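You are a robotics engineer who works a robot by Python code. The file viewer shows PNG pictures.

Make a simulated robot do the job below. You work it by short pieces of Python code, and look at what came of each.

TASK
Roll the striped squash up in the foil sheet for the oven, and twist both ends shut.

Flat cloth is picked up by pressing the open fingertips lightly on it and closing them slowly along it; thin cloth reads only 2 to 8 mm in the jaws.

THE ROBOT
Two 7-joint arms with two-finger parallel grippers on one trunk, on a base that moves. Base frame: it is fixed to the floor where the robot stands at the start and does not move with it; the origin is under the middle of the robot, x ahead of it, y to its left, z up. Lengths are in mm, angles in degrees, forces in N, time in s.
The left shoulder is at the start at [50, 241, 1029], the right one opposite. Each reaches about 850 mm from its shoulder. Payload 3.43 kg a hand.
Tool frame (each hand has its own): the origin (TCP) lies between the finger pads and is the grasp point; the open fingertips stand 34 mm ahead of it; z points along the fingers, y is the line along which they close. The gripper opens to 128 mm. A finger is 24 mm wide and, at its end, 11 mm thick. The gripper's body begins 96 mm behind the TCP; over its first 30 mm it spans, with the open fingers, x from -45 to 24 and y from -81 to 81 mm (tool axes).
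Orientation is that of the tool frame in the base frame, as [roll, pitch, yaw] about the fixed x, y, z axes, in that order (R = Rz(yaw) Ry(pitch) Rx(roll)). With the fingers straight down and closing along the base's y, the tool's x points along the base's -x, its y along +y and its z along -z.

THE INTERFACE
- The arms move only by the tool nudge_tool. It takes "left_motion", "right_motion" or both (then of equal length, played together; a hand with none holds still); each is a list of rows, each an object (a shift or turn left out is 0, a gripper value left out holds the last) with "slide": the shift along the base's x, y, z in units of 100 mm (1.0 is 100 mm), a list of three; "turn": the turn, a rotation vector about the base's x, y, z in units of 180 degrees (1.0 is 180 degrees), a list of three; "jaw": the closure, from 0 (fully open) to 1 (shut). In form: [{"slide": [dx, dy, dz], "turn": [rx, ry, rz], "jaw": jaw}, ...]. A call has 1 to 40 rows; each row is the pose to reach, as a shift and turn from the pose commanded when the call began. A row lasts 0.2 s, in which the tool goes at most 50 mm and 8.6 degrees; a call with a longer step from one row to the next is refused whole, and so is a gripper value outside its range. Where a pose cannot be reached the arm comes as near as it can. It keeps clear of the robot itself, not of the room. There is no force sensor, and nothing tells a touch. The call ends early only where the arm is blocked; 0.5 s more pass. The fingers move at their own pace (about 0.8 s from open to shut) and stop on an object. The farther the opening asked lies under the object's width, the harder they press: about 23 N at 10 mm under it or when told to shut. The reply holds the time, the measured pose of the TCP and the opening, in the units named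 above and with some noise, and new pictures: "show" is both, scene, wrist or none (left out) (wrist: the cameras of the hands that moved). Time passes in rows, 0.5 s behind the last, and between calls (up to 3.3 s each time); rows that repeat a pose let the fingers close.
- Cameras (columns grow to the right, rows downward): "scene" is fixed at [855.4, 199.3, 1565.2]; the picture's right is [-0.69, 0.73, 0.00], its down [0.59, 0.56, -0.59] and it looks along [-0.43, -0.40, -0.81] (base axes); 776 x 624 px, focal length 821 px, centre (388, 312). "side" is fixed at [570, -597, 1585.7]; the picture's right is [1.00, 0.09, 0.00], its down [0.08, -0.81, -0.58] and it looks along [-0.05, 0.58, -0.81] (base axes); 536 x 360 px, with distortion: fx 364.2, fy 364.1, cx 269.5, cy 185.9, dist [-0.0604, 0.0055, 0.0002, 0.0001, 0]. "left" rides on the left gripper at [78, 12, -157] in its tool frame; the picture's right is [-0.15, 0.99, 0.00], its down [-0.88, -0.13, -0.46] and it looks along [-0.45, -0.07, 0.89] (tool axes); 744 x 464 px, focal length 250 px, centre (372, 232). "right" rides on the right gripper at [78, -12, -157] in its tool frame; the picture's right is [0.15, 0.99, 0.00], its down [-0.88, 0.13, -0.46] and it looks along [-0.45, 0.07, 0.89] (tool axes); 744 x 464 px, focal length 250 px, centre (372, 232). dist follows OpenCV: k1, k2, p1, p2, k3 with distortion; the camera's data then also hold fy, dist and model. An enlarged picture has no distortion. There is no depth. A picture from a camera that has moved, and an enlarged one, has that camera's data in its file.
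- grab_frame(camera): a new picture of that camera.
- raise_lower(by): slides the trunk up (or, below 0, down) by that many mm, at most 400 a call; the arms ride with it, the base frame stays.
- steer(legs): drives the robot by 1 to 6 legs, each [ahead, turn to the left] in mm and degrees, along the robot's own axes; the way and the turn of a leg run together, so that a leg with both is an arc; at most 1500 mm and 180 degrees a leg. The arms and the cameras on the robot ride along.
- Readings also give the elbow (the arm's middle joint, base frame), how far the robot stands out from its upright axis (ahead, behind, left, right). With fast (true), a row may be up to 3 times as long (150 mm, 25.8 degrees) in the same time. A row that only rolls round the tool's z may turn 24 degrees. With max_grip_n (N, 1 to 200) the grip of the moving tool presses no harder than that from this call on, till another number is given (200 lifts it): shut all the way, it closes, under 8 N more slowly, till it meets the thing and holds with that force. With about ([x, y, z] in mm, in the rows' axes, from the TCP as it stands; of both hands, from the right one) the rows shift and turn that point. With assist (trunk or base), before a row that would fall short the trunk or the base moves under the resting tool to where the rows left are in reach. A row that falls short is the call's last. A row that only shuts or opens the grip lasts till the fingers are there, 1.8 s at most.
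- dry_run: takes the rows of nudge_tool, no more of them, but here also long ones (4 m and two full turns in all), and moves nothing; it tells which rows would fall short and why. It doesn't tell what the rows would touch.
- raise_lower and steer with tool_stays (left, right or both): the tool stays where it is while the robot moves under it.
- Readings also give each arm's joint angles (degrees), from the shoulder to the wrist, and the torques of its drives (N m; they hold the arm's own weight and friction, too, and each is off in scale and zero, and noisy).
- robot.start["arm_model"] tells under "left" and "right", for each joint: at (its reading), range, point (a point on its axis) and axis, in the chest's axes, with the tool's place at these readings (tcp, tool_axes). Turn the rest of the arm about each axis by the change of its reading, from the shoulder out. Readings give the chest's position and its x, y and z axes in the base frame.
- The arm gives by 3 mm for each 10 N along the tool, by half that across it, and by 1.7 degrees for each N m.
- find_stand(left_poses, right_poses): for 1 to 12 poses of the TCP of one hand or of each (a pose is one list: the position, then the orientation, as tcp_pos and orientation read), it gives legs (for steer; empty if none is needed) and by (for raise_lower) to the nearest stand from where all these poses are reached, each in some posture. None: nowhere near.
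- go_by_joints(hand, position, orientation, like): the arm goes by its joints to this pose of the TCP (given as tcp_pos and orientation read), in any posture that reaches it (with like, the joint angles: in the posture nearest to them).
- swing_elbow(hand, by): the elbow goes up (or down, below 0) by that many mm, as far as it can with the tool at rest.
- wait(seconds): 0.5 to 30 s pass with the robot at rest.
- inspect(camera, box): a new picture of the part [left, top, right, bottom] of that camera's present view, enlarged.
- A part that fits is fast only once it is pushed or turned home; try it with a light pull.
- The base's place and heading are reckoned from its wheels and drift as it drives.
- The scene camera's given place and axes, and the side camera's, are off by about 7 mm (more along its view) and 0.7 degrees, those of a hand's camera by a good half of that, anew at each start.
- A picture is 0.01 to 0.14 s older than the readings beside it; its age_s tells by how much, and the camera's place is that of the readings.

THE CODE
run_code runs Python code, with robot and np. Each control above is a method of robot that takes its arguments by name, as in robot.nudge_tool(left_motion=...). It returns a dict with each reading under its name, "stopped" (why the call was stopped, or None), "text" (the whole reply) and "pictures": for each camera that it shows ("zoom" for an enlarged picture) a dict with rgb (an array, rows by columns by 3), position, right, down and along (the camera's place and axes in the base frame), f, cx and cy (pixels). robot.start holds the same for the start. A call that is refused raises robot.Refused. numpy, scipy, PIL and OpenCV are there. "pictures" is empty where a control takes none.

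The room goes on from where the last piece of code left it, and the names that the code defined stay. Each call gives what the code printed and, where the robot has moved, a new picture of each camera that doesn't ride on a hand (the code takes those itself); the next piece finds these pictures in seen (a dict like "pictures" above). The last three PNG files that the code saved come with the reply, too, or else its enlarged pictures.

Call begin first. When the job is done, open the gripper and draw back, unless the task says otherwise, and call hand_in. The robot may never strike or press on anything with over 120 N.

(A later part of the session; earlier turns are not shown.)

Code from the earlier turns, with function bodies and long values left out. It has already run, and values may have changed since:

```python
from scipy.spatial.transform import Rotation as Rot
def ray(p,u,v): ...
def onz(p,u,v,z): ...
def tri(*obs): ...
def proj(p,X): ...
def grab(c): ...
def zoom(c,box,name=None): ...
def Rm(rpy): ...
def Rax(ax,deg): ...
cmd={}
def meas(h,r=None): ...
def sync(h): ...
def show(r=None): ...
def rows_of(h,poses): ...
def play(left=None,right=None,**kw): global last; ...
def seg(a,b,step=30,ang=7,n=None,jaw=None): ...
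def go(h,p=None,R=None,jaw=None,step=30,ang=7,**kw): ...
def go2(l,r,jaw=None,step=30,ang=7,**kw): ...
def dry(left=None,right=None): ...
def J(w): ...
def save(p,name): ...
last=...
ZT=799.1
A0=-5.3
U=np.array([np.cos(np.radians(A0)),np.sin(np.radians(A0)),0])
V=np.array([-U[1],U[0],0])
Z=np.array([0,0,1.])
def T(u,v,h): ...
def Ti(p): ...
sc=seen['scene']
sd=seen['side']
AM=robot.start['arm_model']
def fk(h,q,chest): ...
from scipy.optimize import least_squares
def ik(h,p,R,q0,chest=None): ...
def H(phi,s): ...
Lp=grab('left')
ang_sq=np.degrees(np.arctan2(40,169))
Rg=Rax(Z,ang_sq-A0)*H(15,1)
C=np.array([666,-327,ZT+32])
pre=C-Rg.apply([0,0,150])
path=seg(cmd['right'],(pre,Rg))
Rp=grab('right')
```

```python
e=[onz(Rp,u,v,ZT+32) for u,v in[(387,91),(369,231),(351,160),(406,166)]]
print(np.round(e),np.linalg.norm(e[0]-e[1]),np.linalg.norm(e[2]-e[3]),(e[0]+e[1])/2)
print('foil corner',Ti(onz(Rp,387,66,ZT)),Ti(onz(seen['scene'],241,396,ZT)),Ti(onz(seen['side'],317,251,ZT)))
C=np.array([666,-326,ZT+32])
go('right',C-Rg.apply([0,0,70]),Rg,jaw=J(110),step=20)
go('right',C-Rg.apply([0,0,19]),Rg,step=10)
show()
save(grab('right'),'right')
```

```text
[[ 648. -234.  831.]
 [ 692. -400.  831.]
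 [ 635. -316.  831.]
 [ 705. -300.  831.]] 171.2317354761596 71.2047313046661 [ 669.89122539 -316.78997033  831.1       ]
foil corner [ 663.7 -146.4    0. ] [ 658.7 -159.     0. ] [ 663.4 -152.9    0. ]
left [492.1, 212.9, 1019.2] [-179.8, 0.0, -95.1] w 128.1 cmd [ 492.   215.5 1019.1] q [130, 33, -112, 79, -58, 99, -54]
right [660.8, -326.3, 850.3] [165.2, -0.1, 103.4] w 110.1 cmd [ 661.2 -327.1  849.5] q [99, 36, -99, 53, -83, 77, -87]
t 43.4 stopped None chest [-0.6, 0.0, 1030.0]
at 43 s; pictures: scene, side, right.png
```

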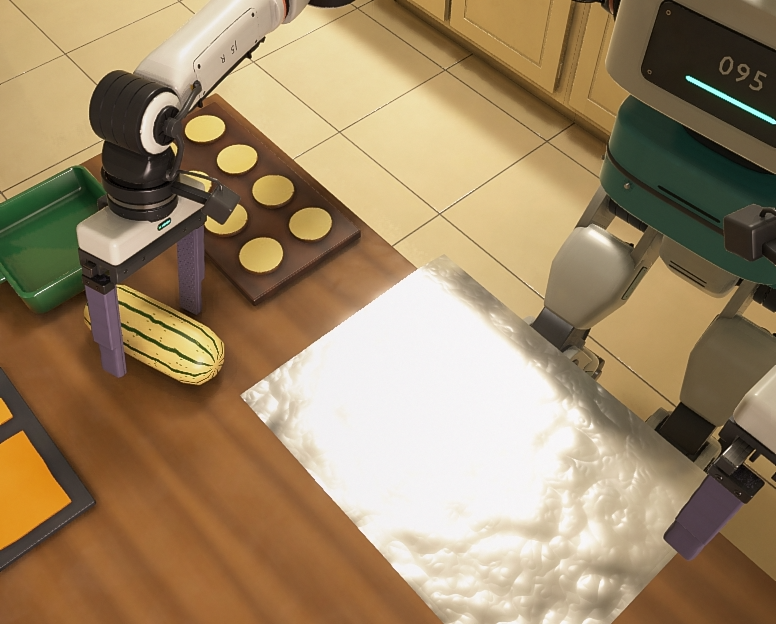

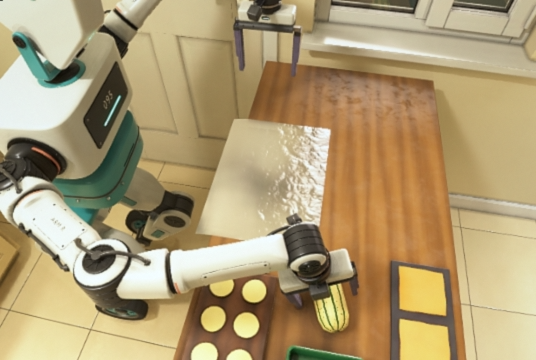

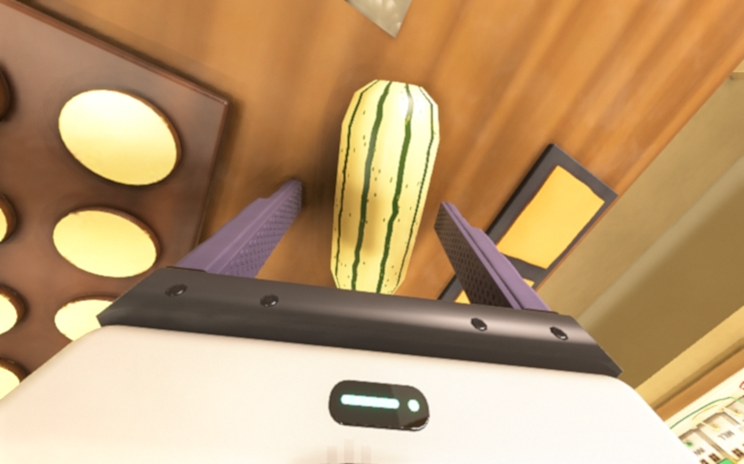

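```python
ax=Rg.apply([1,0,0]);fw=np.cross(ax,Z)
print(ax,fw)
go('right',cmd['right'][0]+6*fw+4*ax,step=5)
play(right=[(cmd['right'][0],Rg,J(w)) for w in(95,85,75,68,60,50,50,50)])
show()
go('right',cmd['right'][0]+80*Z,step=12)
show();print(last['right_joint torques'])
Rg2=H(10,1)
go('right',T(525,48,110),Rg2,step=25)
show()
Rp=grab('right');save(Rp,'right');Lp=grab('left');save(Lp,'left')
```

```text
[-0.2303229   0.97311426  0.        ] [ 0.97311426  0.2303229  -0.        ]
left [492.3, 212.9, 1019.1] [-179.9, 0.0, -95.1] w 128.1 cmd [ 492.   215.5 1019.1] q [130, 33, -112, 79, -58, 99, -54]
right [665.1, -320.5, 848.6] [164.8, -0.2, 103.1] w 65.4 cmd [ 666.1 -321.9  849.5] q [98, 35, -98, 52, -83, 76, -86]
t 47.1 stopped None chest [-0.4, 0.0, 1030.0]
left [492.6, 212.7, 1018.9] [-179.9, 0.0, -95.1] w 128.1 cmd [ 492.   215.5 1019.1] q [130, 33, -112, 79, -58, 99, -54]
right [664.9, -320.6, 927.5] [165.0, -0.1, 103.2] w 65.3 cmd [ 666.1 -321.9  929.5] q [105, 32, -96, 46, -82, 85, -89]
t 48.9 stopped None chest [-0.1, -0.1, 1030.0]
[17.76, -1.71, 4.47, -1.36, 0.0, -0.41, -0.17]
left [492.5, 212.5, 1019.0] [-179.9, 0.0, -95.1] w 128.1 cmd [ 492.   215.5 1019.1] q [131, 33, -112, 78, -58, 99, -54]
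right [528.5, -0.0, 907.4] [169.8, 0.0, 84.8] w 65.3 cmd [ 5.272e+02 -7.000e-01  9.091e+02] q [110, 7, -98, 73, -79, 87, -20]
t 52.4 stopped None chest [-0.5, -1.0, 1026.4]
at 52 s; pictures: scene, side, right.png, left.png
```

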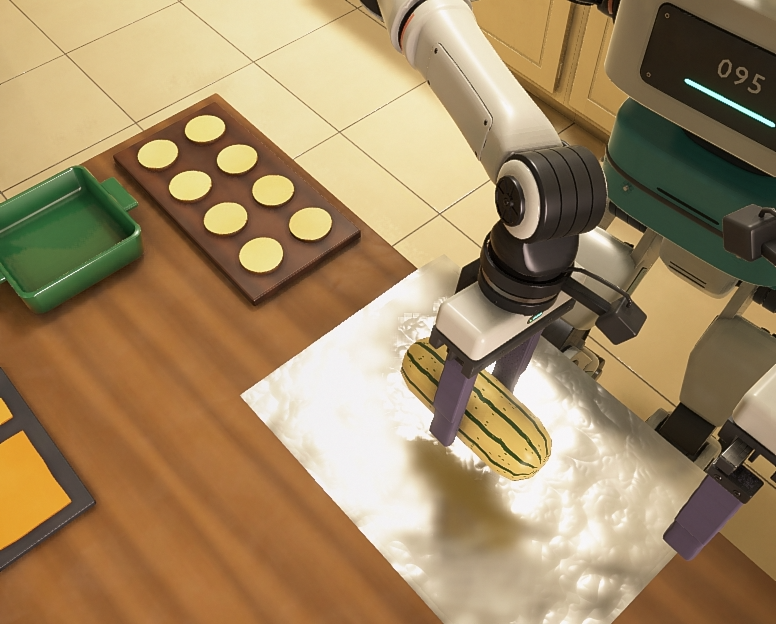

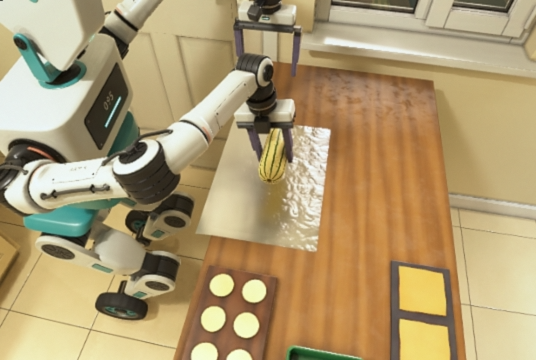

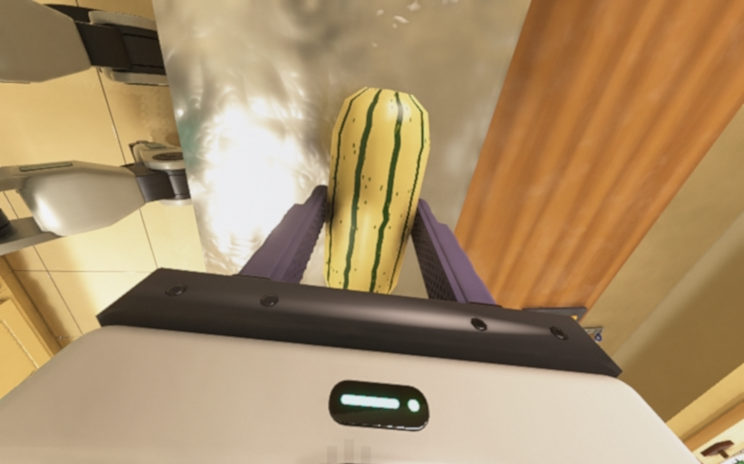

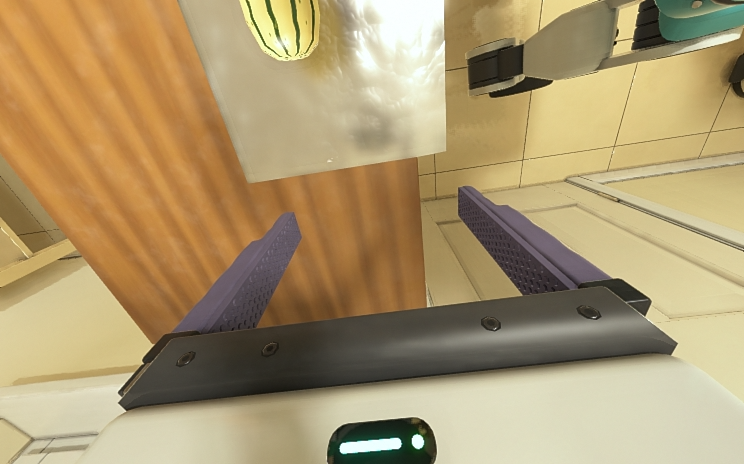

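```python
print('left foil corners',[Ti(onz(Lp,u,v,ZT)) for u,v in[(248,182),(446,151),(418,157)]])
go('right',T(522,48,60),Rg2,step=10)
show()
za=zoom('scene',[360,330,620,540],'a');zb=zoom('side',[180,100,400,260],'b')
Lp=grab('left');save(Lp,'left')
```

```text
left foil corners [array([663.9, 261.1,   0. ]), array([361.7, 258.4,   0. ]), array([402.5, 261.1,   0. ])]
left [492.5, 212.9, 1019.0] [-179.9, 0.0, -95.1] w 128.1 cmd [ 492.   215.5 1019.1] q [131, 33, -112, 78, -58, 99, -54]
right [523.6, 1.1, 857.3] [169.8, 0.1, 84.8] w 65.3 cmd [ 5.242e+02 -4.000e-01  8.591e+02] q [106, 8, -101, 78, -83, 82, -16]
t 54.1 stopped None chest [-0.6, -0.8, 1026.4]
at 54 s; pictures: scene, side, a.png, b.png, left.png
```

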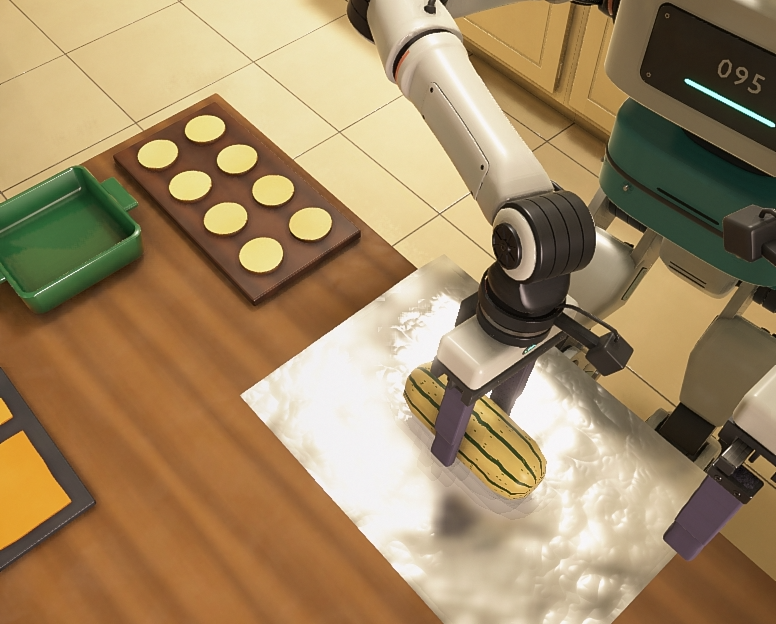

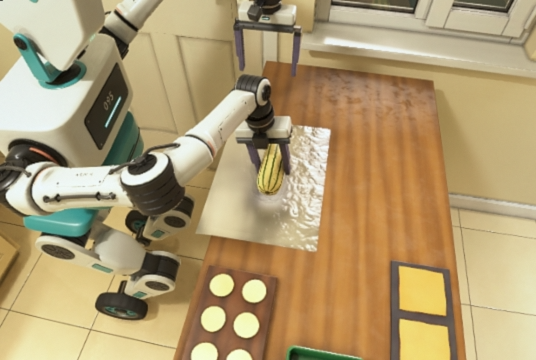

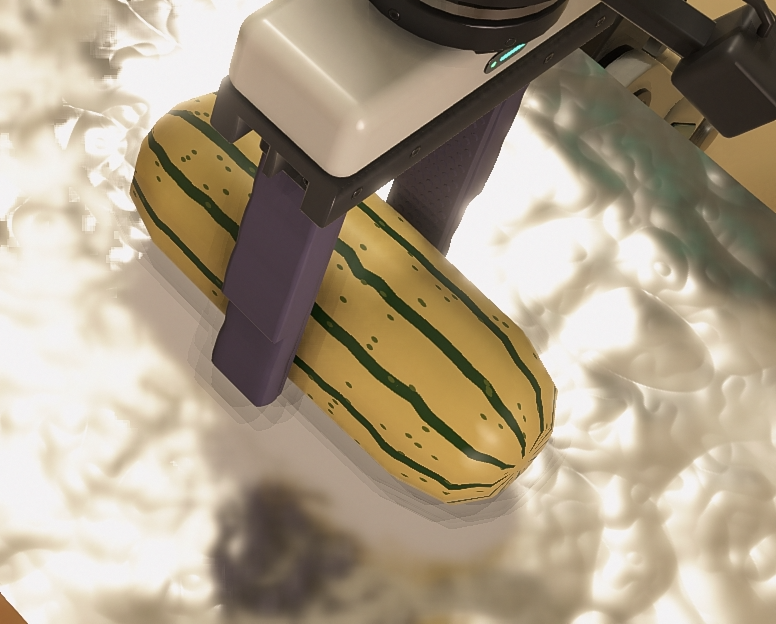

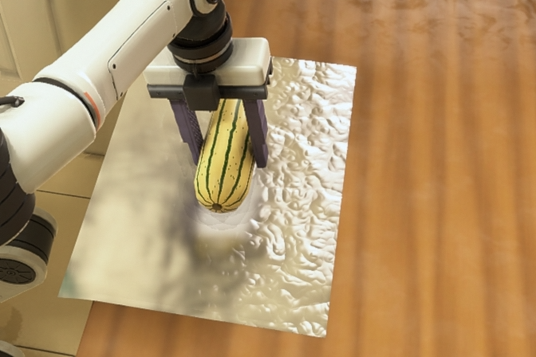

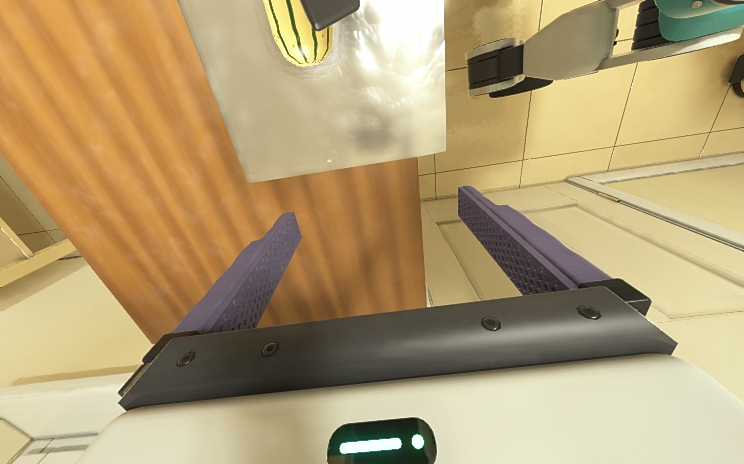

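```python
print('left end (Lcam)',Ti(onz(Lp,308,67,ZT+41)),'scene',Ti(onz(za,536,462,ZT+41)))
print('right end side',Ti(onz(zb,217,208,ZT+41)))
print('foil side',[Ti(onz(zb,u,v,ZT)) for u,v in[(326,337),(93,302),(357,66)]])
print('foil scene',[Ti(onz(seen['scene'],u,v,ZT)) for u,v in[(241,396),(416,268),(707,522),(612,623)]])
```

```text
left end (Lcam) [525.5 135.8  41. ] scene [512.8 131.   41. ]
right end side [522.5 -39.6  41. ]
foil side [array([ 662.6, -154.1,    0. ]), array([ 407.1, -159.9,    0. ]), array([659.3, 252.4,   0. ])]
foil scene [array([ 658.7, -159. ,    0. ]), array([ 398.7, -164.7,    0. ]), array([401. , 256.1,  -0. ]), array([544.6, 256.2,   0. ])]
at 54 s; pictures: none, as the robot has not moved
```

```python
go('right',T(520,52,58),step=5)
for hh in (55,53,51,49.5):
    go('right',T(520,52,hh));print(hh,Ti(last['right_tcp_pos']),last['right_joint torques'])
play(right=[(cmd['right'][0],Rg2,J(w)) for w in(58,62,66,70,74,80,90,100,100)])
go('right',cmd['right'][0]-Rg2.apply([0,0,110]),step=20)
show()
Rp=grab('right');save(Rp,'right')
```

```text
55 [519.4  52.9  52.4] [15.73, 1.71, 5.85, -2.3, -0.37, 0.07, -0.15]
53 [520.1  52.1  51.5] [15.54, 1.34, 5.72, -2.46, -0.39, 0.03, -0.12]
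51 [517.3  52.3  50.5] [14.44, 1.35, 4.8, -1.66, -0.04, 0.19, -0.1]
49.5 [517.4  52.3  50.5] [12.6, 0.56, 4.49, -2.34, -0.12, 0.22, -0.19]
left [492.2, 212.9, 1018.9] [-179.9, 0.0, -95.1] w 128.1 cmd [ 492.   215.5 1019.1] q [130, 33, -112, 79, -58, 99, -54]
right [501.7, 7.6, 957.3] [169.9, 0.1, 84.7] w 99.5 cmd [503.6   5.5 956.9] q [115, 7, -95, 75, -76, 92, -17]
t 61.1 stopped None chest [0.0, -0.4, 1030.0]
at 61 s; pictures: scene, side, right.png
```

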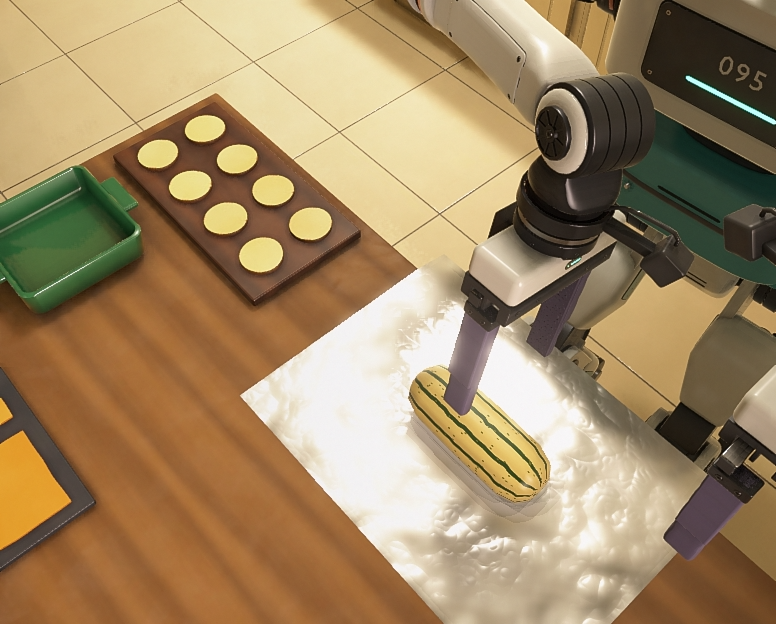

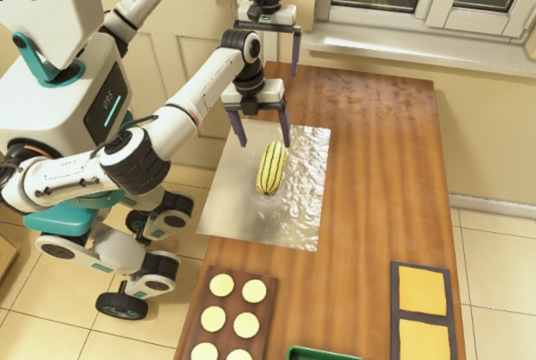

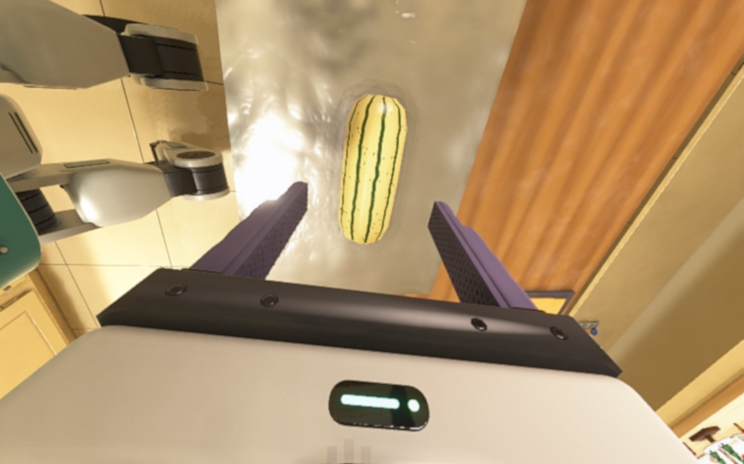

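```python
print([Ti(onz(Rp,u,v,ZT+35)) for u,v in[(381,95),(361,244),(344,160),(404,166)]],[Ti(onz(Rp,u,v,ZT-6)) for u,v in[(215,0),(232,170)]])
VL,VR=52+115,52-115
def tip(u,v,h,phi,s,back=34):
    R=H(phi,s);return (T(u,v,h)-R.apply([0,0,back]),R)
def invol(th,c=(519,35),R=35,Lf=138):
    t=np.radians(th);rem=Lf-R*t
    return c[0]-R*np.sin(t)-rem*np.cos(t),c[1]-R*np.cos(t)+rem*np.sin(t)
for phi in(45,):
    l=[tip(381,VL,80,phi,-1),tip(350,VL,1,phi,-1),tip(381,VL,1,phi,-1)];r=[tip(381,VR,80,phi,1),tip(350,VR,1,phi,1),tip(381,VR,1,phi,1)]
    print(dry(left=l,right=r))
def P6(q): return list(map(float,q[0]))+list(map(float,q[1].as_euler('xyz',degrees=True)))
l=[tip(350,VL,1,45,-1),tip(484,VL,118,0,-1),tip(533,VL,99,-30,-1)];r=[tip(350,VR,1,45,1),tip(484,VR,118,0,1),tip(533,VR,99,-30,1)]
print(robot.find_stand(left_poses=[P6(q) for q in l],right_poses=[P6(q) for q in r])['text'])
print(robot.find_stand(left_poses=[P6(q) for q in l[:2]],right_poses=[P6(q) for q in r[:2]])['text'])
```

```text
[array([517.1, 140.3,  35. ]), array([519.4, -31. ,  35. ]), array([487.1,  73.4,  35. ]), array([555.6,  74.4,  35. ])] [array([362.7, 192.4,  -6. ]), array([361.9,  38.6,  -6. ])]
left hand would fall short: row 1, 2, 3 (row 1: joint 4 at its end (1 is at the shoulder); short by 28.0 mm and 7.0 degrees; the last pose is in reach with the trunk moved by 100.0 mm; with assist the robot looks for a place from which the rows are in reach)
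right hand would fall short: row 1, 2, 3 (row 1: joint 4 at its end (1 is at the shoulder); short by 9.0 mm and 2.0 degrees; the last pose is in reach with the trunk moved by 50.0 mm; with assist the robot looks for a place from which the rows are in reach)
legs: None
by: None
legs: [[-75.0, 0.0]]
by: 100.0
at 61 s; pictures: scene, side
```

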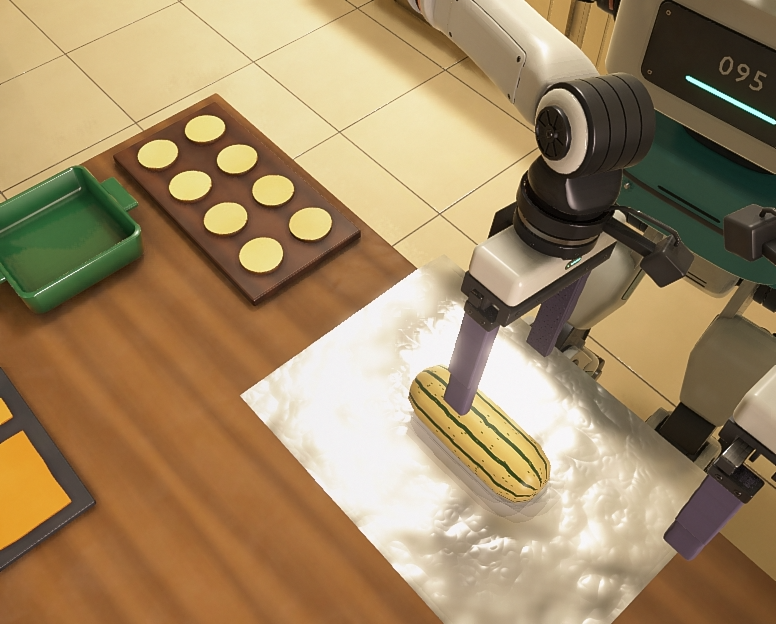

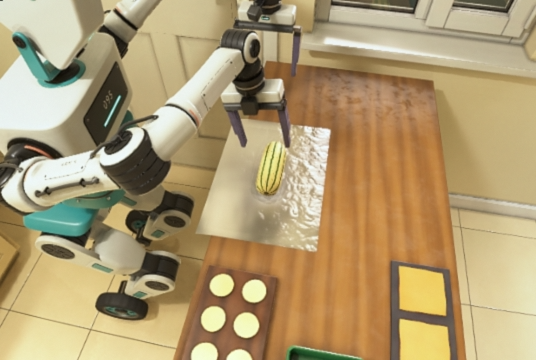

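```python
def lift(by,**kw):
    global last
    last=robot.raise_lower(by=by,**kw)
    if last['stopped']: print(last['stopped'])
    sync('left');sync('right')
def drive(legs,**kw):
    global last
    last=robot.steer(legs=legs,**kw)
    if last['stopped']: print(last['stopped'])
    sync('left');sync('right');print('base',last['robot x, y, heading'])
lift(130)
go2(tip(450,VL,130,10,-1),tip(450,VR,130,10,1),jaw=J(56))
show()
for phi in(40,45):
    l=[tip(370,VL,80,phi,-1),tip(355,VL,1,phi,-1),tip(381,VL,1,phi,-1),tip(484,VL,118,0,-1),tip(533,VL,99,-25,-1)];r=[tip(370,VR,80,phi,1),tip(355,VR,1,phi,1),tip(381,VR,1,phi,1),tip(484,VR,118,0,1),tip(533,VR,99,-25,1)]
    print(dry(left=l,right=r))
```

```text
left [458.0, 123.0, 962.6] [-170.1, 0.3, -95.4] w 56.0 cmd [457.6 125.3 962.6] q [120, 31, -119, 109, -79, 67, -23]
right [437.7, -101.2, 965.0] [170.0, -0.4, 84.8] w 56.3 cmd [ 436.4 -103.8  962.6] q [108, 31, -103, 112, -87, 80, -6]
t 65.3 stopped None chest [-0.7, 0.0, 1159.6]
left hand would fall short: row 1, 2, 5 (row 1: joint 4 at its end (1 is at the shoulder); short by 22.0 mm and 6.0 degrees; no clear posture reaches the last pose from here; it does with the base 100.0 mm ahead and 0.0 to the left; it does with the tool turned by [-1.0, -15.0, 0.0] degrees about the base axes; with assist the robot looks for a place from which the rows are in reach)
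left hand would fall short: row 1, 2, 5 (row 1: joint 4 at its end (1 is at the shoulder); short by 31.0 mm and 10.0 degrees; no clear posture reaches the last pose from here; it does with the base 100.0 mm ahead and 0.0 to the left; it does with the tool turned by [-1.0, -15.0, 0.0] degrees about the base axes; with assist the robot looks for a place from which the rows are in reach)
right hand would fall short: row 1, 2 (row 1: joint 4 at its end (1 is at the shoulder); short by 9.0 mm and 3.0 degrees; another posture of the arm reaches the last pose; with assist the robot looks for a place from which the rows are in reach)
at 65 s; pictures: scene, side
```

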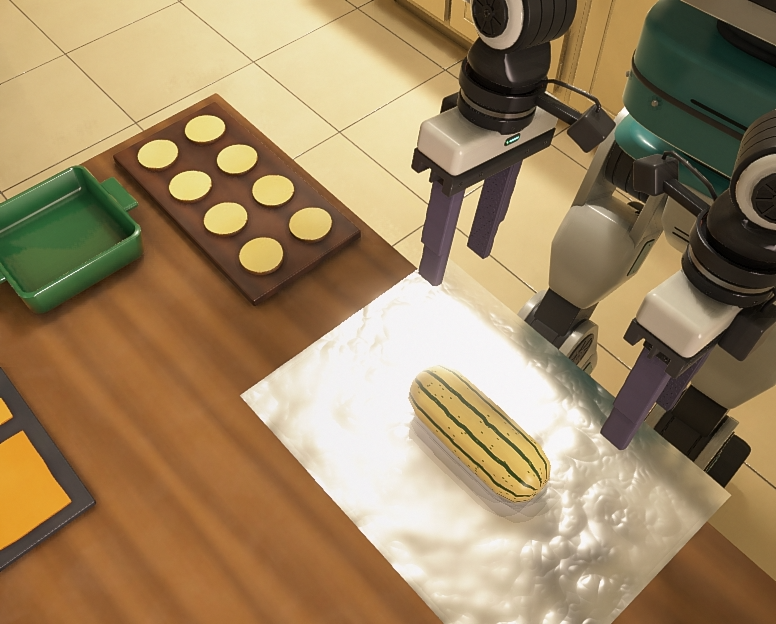

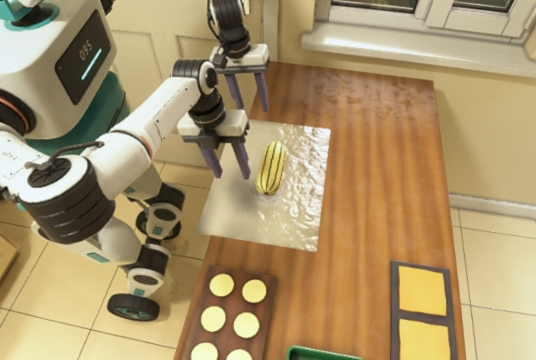

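```python
drive([[-70,0]])
phi=45
l=[tip(350,VL,70,phi,-1),tip(345,VL,1,phi,-1),tip(381,VL,1,phi,-1),tip(484,VL,118,0,-1)];r=[tip(350,VR,70,phi,1),tip(345,VR,1,phi,1),tip(381,VR,1,phi,1),tip(484,VR,118,0,1)]
d=dry(left=l,right=r);print(d)
if 'every row' in d:
    go2(l[0],r[0]);go2(l[1],r[1],step=15)
show()
Lp=grab('left');save(Lp,'left');Rp=grab('right');save(Rp,'right')
```

```text
base [-70.1, 3.2, 0.4]
every row is in reach
left [336.3, 137.6, 824.0] [-134.9, -0.2, -95.1] w 56.0 cmd [335.  136.6 824.1] q [103, 19, -147, 136, -164, 76, 50]
right [314.8, -90.5, 823.7] [135.0, 0.1, 84.9] w 56.3 cmd [313.8 -92.4 824.1] q [90, 13, -130, 131, -152, 94, 49]
t 69.7 stopped None chest [-69.1, 0.5, 1156.7]
at 70 s; pictures: scene, side, left.png, right.png
```

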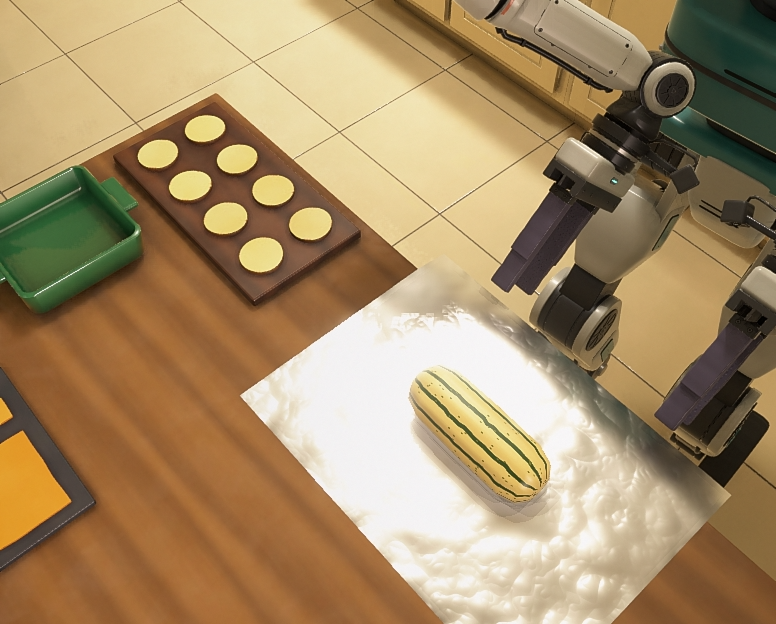

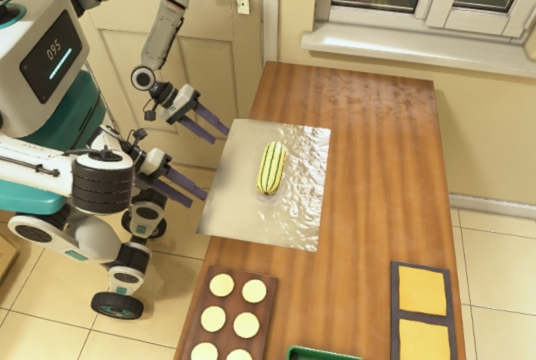

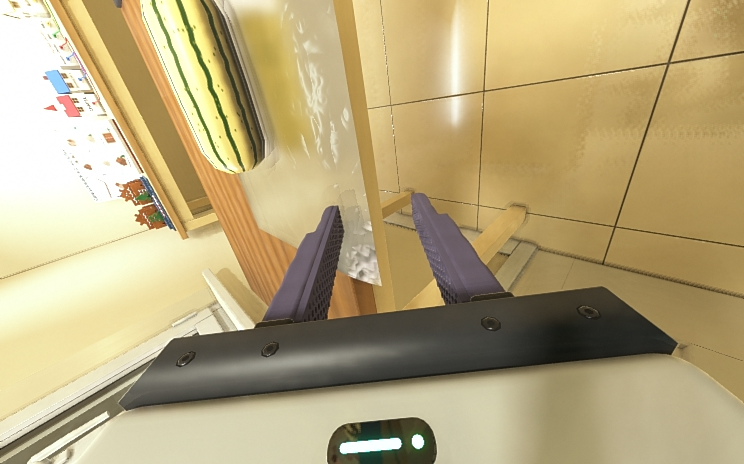

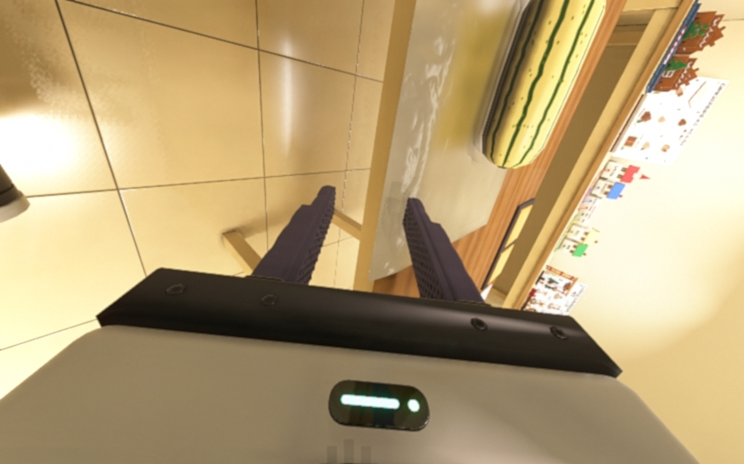

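```python
def onu(p,a,b,u):
    o,d=ray(p,a,b);return Ti(o+d*(u-o@U)/(d@U))
print([onu(Lp,a,b,362) for a,b in[(381,285),(365,180),(345,70)]],[onu(Rp,a,b,362) for a,b in[(369,280),(385,180),(404,70)]])
print('squash',Ti(onz(Lp,236,170,ZT+35)),Ti(onz(Rp,510,165,ZT+35)))
go2(tip(380,VL,-1,45,-1),tip(380,VR,-1,45,1),step=8)
show()
Lp=grab('left');save(Lp,'left');Rp=grab('right');save(Rp,'right')
zoom('side',[160,100,340,250],'a')
```

```text
[array([362., 260., -10.]), array([362. , 146.1, -10.8]), array([362. ,  65.8,  -8.4])] [array([ 362. , -143.1,   -5.3]), array([362. , -38.8,  -7.3]), array([362. ,  39.9,  -7.6])]
squash [545.3 137.4  35. ] [532.1 -23.2  35. ]
left [369.7, 134.4, 821.4] [-135.0, 0.0, -95.0] w 56.0 cmd [369.9 133.4 822.1] q [100, 25, -142, 130, -163, 71, 40]
right [350.4, -94.9, 820.3] [135.1, 0.0, 85.0] w 56.3 cmd [348.6 -95.6 822.1] q [92, 15, -131, 126, -151, 86, 45]
t 71.2 stopped None chest [-69.0, -0.0, 1157.1]
at 71 s; pictures: scene, side, left.png, right.png, a.png
```

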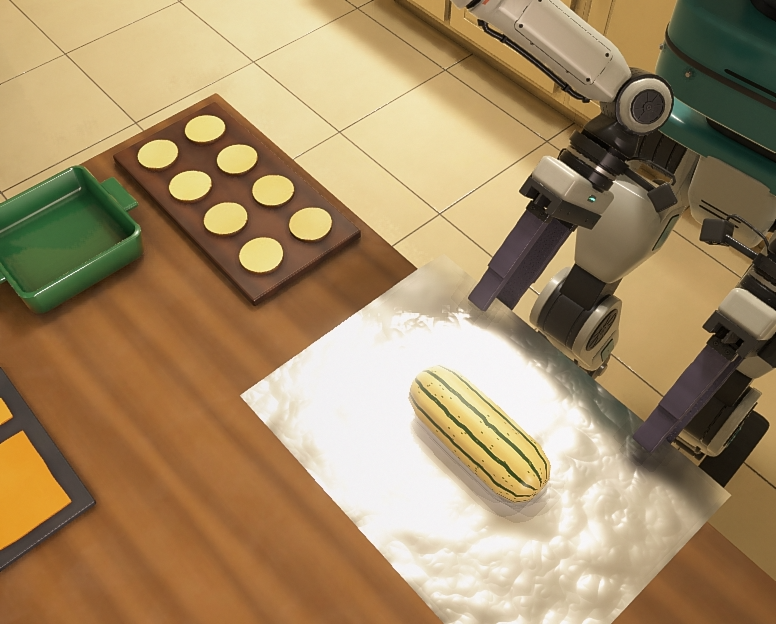

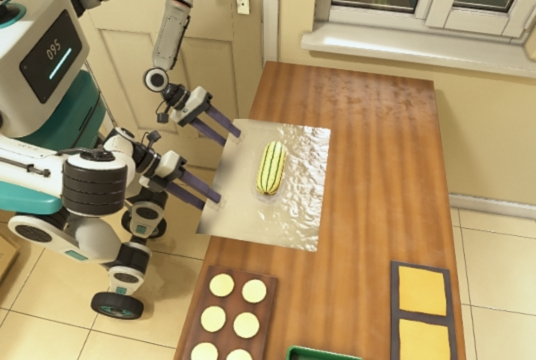

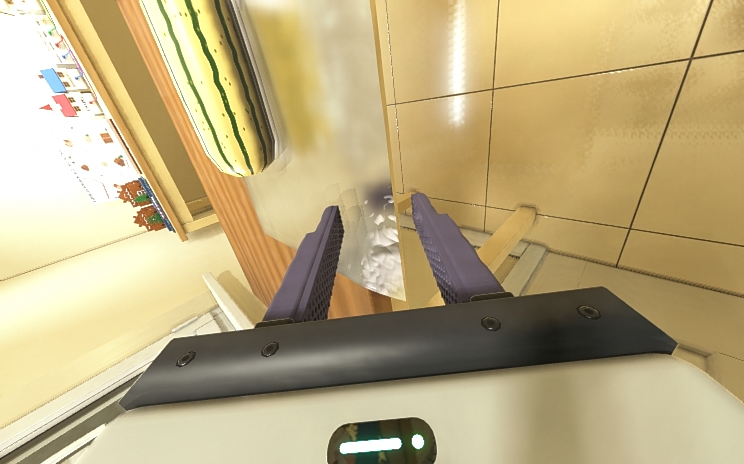

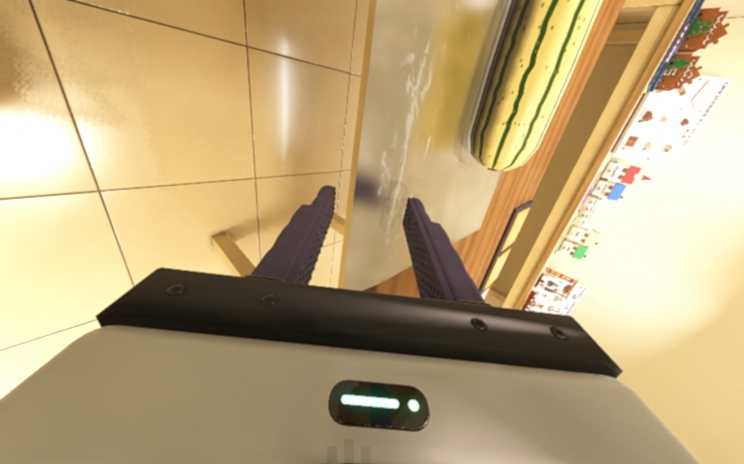

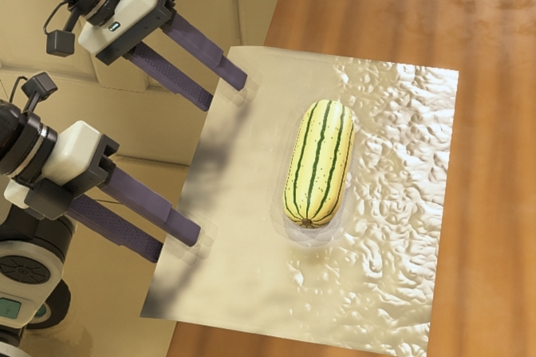

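```python
l=[];r=[]
for k,w in enumerate([56,48,40,32,24,16,8,0,0,0]):
    u=383;hh=-1+min(k,6)*0.8
    l.append(tip(u,VL,hh,45,-1)+(J(w),));r.append(tip(u,VR,hh,45,1)+(J(w),))
play(left=l,right=r);show()
save(grab('left'),'l0')
def arc(ths,Lf=134,phif=lambda th:np.interp(th,[0,90,135,180],[45,0,-28,-40])):
    l=[];r=[]
    for th in ths:
        u,hh=invol(th,Lf=Lf);ph=phif(th)
        l.append(tip(u,VL,hh,ph,-1));r.append(tip(u,VR,hh,ph,1))
    return l,r
l,r=arc(np.arange(4,46,3))
play(left=l,right=r);show()
Lp=grab('left');save(Lp,'left')
zoom('side',[160,90,340,240],'a')
```

```text
left [374.4, 133.6, 825.6] [-135.0, -0.1, -95.4] w 1.7 cmd [372.8 133.1 826.9] q [93, 32, -133, 129, -164, 73, 29]
right [352.2, -96.0, 826.7] [135.0, 0.0, 84.9] w 1.6 cmd [351.6 -95.9 826.9] q [93, 16, -131, 127, -151, 86, 45]
t 80.0 stopped None chest [-69.6, 1.1, 1161.0]
left [415.7, 131.1, 912.5] [-156.4, 0.1, -95.2] w 1.7 cmd [416.5 129.1 913.2] q [108, 34, -119, 115, -109, 62, -8]
right [395.5, -100.7, 913.2] [156.5, -0.4, 84.9] w 1.6 cmd [395.2 -99.9 913.2] q [108, 27, -117, 117, -109, 68, 9]
t 83.4 stopped None chest [-69.7, -0.5, 1167.0]
at 83 s; pictures: scene, side, l0.png, left.png, a.png
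```

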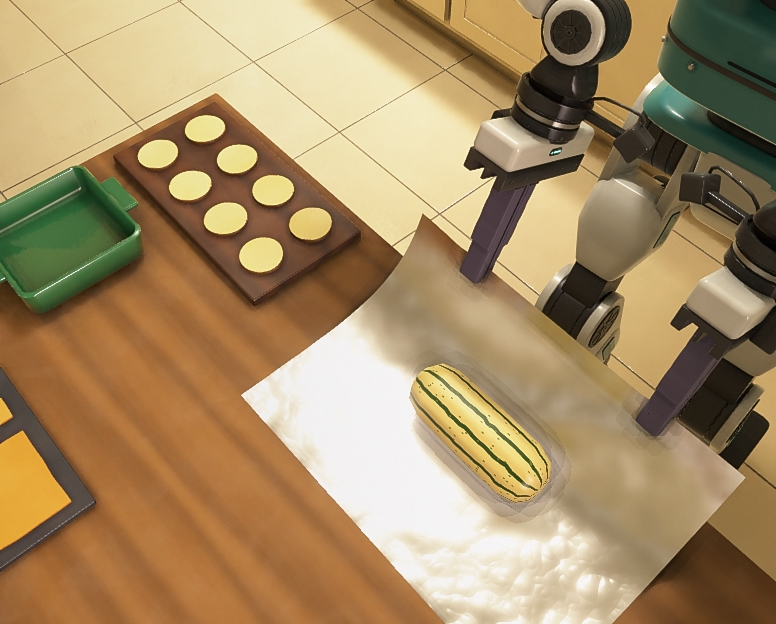

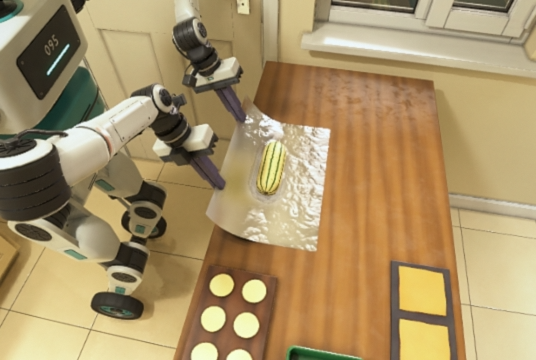

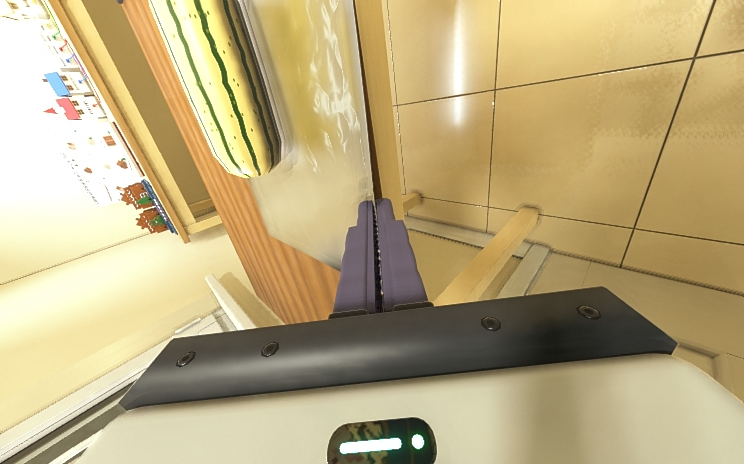

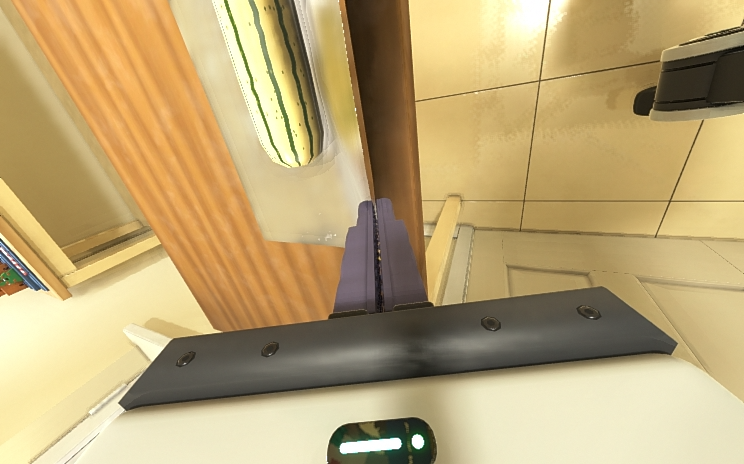

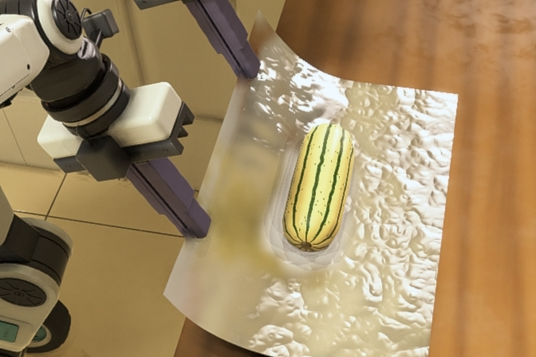

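```python
l,r=arc(np.arange(46,86,3))
play(left=l,right=r);show()
keep={h:list(cmd[h]) for h in cmd}
drive([[170,0]],tool_stays='both')
show()
print({h:(cmd[h][0]-keep[h][0]).round(1) for h in cmd})
l,r=arc(np.arange(88,181,4))
print(dry(left=l,right=r))
Lp=grab('left');save(Lp,'left')
zoom('side',[160,90,340,240],'a')
```

```text
left [490.8, 124.0, 946.1] [-177.6, -0.2, -95.5] w 1.7 cmd [488.9 122.4 946.8] q [103, 21, -110, 73, -75, 78, -47]
right [468.3, -106.6, 947.7] [177.2, -0.2, 85.0] w 1.6 cmd [ 467.6 -106.7  946.8] q [103, 22, -108, 79, -78, 78, -30]
t 87.4 stopped None chest [-69.7, -0.6, 1167.0]
base [99.0, 0.1, -0.1]
left [490.1, 124.1, 946.1] [-177.5, -0.2, -95.4] w 1.7 cmd [490.1 124.1 946.1] q [112, 34, -113, 117, -80, 72, -17]
right [469.5, -105.8, 946.0] [177.2, -0.2, 85.0] w 1.6 cmd [ 469.5 -105.8  946. ] q [111, 33, -110, 121, -82, 74, 0]
t 91.4 stopped None chest [99.7, 0.2, 1169.8]
{'left': array([ 1.2,  1.7, -0.7]), 'right': array([ 1.9,  0.9, -0.8])}
every row is in reach
at 92 s; pictures: scene, side, left.png, a.png
```

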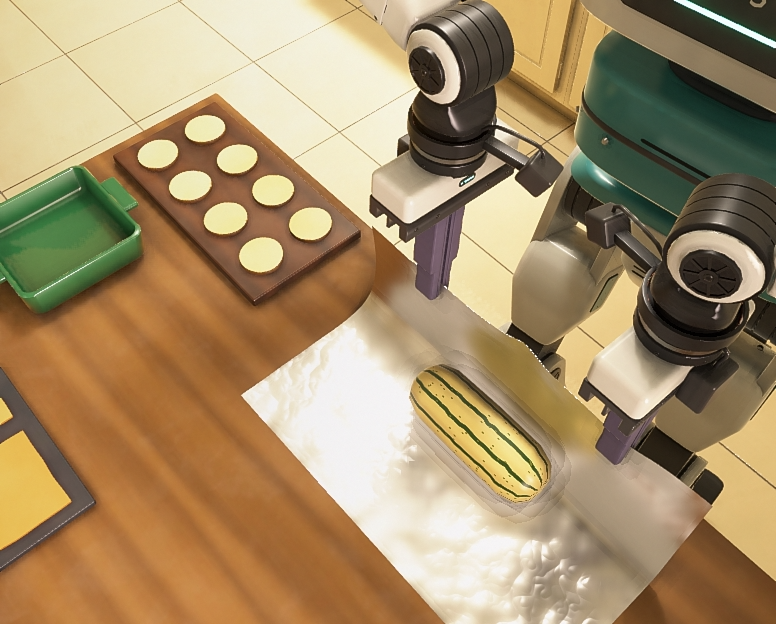

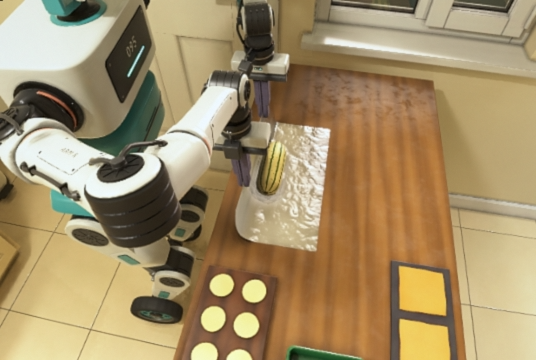

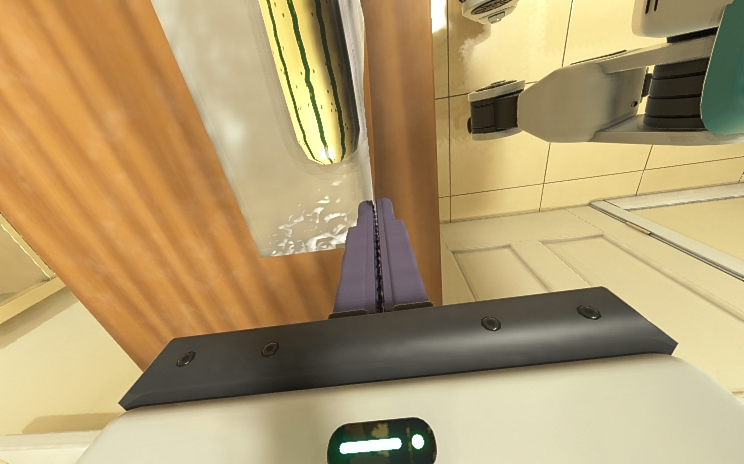

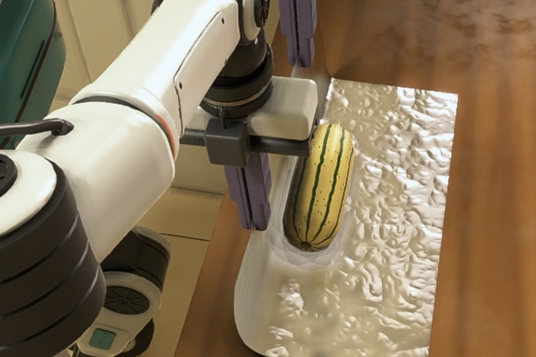

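```python
Rp=grab('right')
print('squash',[Ti(onz(Lp,a,b,ZT+35)) for a,b in[(326,163),(277,70),(348,70)]],'foil',Ti(onz(Lp,259,257,ZT)),'table',Ti(onz(Lp,440,200,ZT)))
VL+=1.5;VR-=1
phif=lambda th:np.interp(th,[0,90,135,180],[45,0,-40,-62])
l,r=arc(np.arange(88,181,4),Lf=137,phif=phif)
print(dry(left=l,right=r))
l,r=arc(np.arange(88,131,3),Lf=137,phif=phif)
play(left=l,right=r);show()
Lp=grab('left');save(Lp,'left');Rp=grab('right');save(Rp,'right')
zoom('side',[190,110,350,260],'a')
```

```text
squash [array([526.1, 138.6,  35. ]), array([551.7,  49.5,  35. ]), array([486.6,  59.6,  35. ])] foil [666.4 265.    0. ] table [400.8 210.5   0. ]
left hand would fall short: row 16, 17, 18, 19, 20, 21, 22, 23, 24 (row 16: joint 3, 6 at its end (1 is at the shoulder); short by 7.0 mm and 3.0 degrees; no clear posture reaches the last pose from here; it does with the base 200.0 mm ahead and 0.0 to the left; with assist the robot looks for a place from which the rows are in reach)
right hand would fall short: row 19, 20, 21, 22, 23, 24 (row 19: joint 3, 6 at its end (1 is at the shoulder); short by 7.0 mm and 3.0 degrees; no clear posture reaches the last pose from here; it does with the base 100.0 mm ahead and 0.0 to the left; it does with the tool turned by [8.0, -22.0, -19.0] degrees about the base axes; with assist the robot looks for a place from which the rows are in reach)
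left [563.8, 117.2, 929.0] [144.3, -0.1, -95.2] w 1.7 cmd [562.2 117.1 928.4] q [93, 8, -110, 49, -55, 107, -56]
right [540.6, -114.9, 930.9] [-144.5, -0.2, 84.7] w 1.6 cmd [ 540.7 -114.4  928.4] q [93, 18, -106, 63, -54, 102, -41]
t 95.3 stopped None chest [99.1, 0.2, 1170.3]
at 96 s; pictures: scene, side, left.png, right.png, a.png
```

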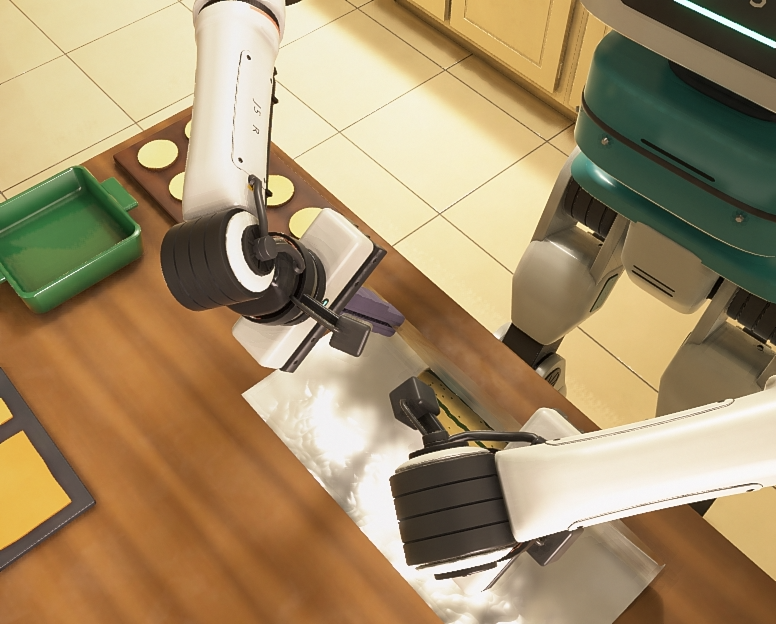

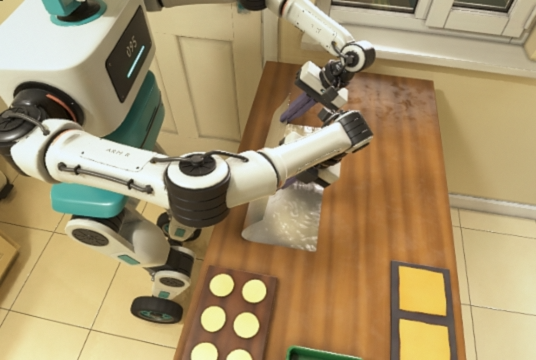

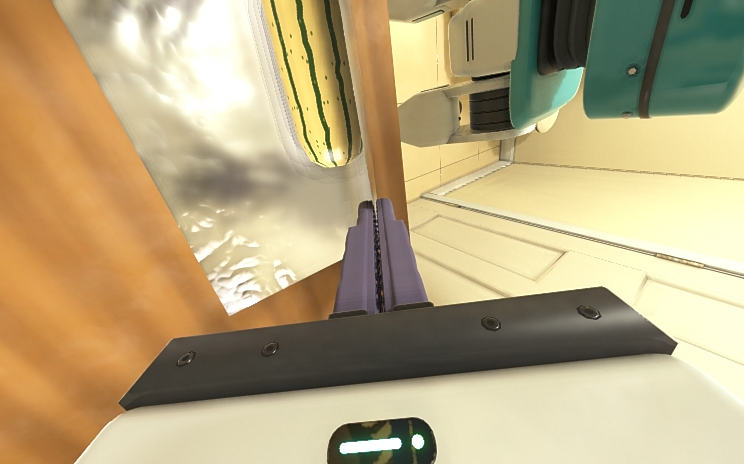

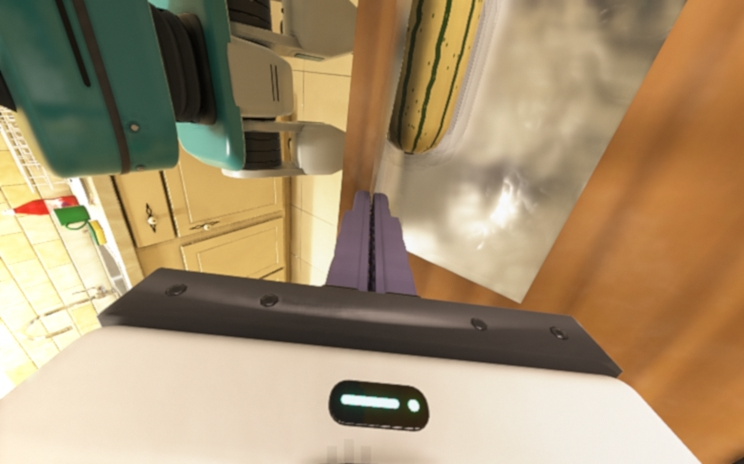

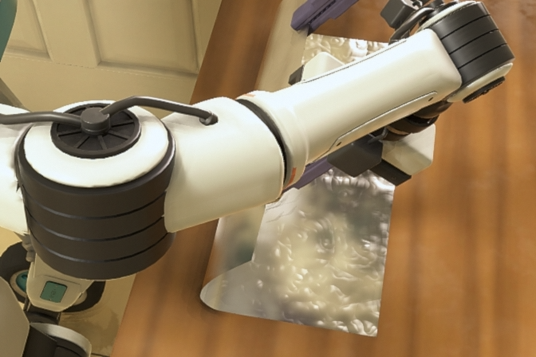

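```python
phif=lambda th:np.interp(th,[130,158],[-35.5,-44])
l,r=arc(np.arange(134,159,3),Lf=138,phif=phif)
print(dry(left=l,right=r))
play(left=l,right=r);show()
save(grab('left'),'l0')
play(left=[(cmd['left'][0],cmd['left'][1],J(w)) for w in(8,16,24,24)],right=[(cmd['right'][0],cmd['right'][1],J(w)) for w in(8,16,24,24)])
l=(cmd['left'][0]-cmd['left'][1].apply([0,0,32]),cmd['left'][1]);r=(cmd['right'][0]-cmd['right'][1].apply([0,0,32]),cmd['right'][1])
print(dry(left=[l],right=[r]))
go2(l,r,step=8);show()
Lp=grab('left');save(Lp,'left')
zoom('side',[190,110,350,260],'a')
```

```text
left hand would fall short: row 9 (row 9: joint 3, 6 at its end (1 is at the shoulder); short by 6.0 mm and 2.0 degrees; no clear posture reaches the last pose from here; it does with the base 100.0 mm ahead and 0.0 to the left; it does with the tool turned by [-1.0, -15.0, 0.0] degrees about the base axes; with assist the robot looks for a place from which the rows are in reach)
left [578.1, 115.8, 911.1] [137.9, 0.1, -95.0] w 1.7 cmd [581.1 115.3 906.5] q [89, -8, -144, 18, -28, 116, -75]
right [556.2, -116.2, 908.4] [-137.2, -0.2, 84.6] w 1.6 cmd [ 559.6 -116.2  906.5] q [87, 9, -107, 42, -53, 110, -51]
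t 98.0 stopped None chest [99.7, 0.1, 1169.1]
left hand would fall short: row 1 (row 1: joint 3, 6 at its end (1 is at the shoulder); short by 29.0 mm and 0.0 degrees; no clear posture reaches the last pose from here; it does with the base 100.0 mm ahead and 0.0 to the left; it does with the tool turned by [-3.0, -30.0, 0.0] degrees about the base axes; with assist the robot looks for a place from which the rows are in reach)
left [579.2, 116.2, 915.1] [138.1, 0.1, -95.0] w 24.2 cmd [603.2 113.3 929.6] q [90, -8, -144, 17, -27, 116, -75]
right [567.3, -117.4, 919.9] [-137.2, -0.2, 84.6] w 24.5 cmd [ 581.8 -118.2  929.6] q [88, 7, -107, 37, -53, 113, -53]
t 100.3 stopped None chest [99.8, 0.1, 1169.1]
at 100 s; pictures: scene, side, l0.png, left.png, a.png
```

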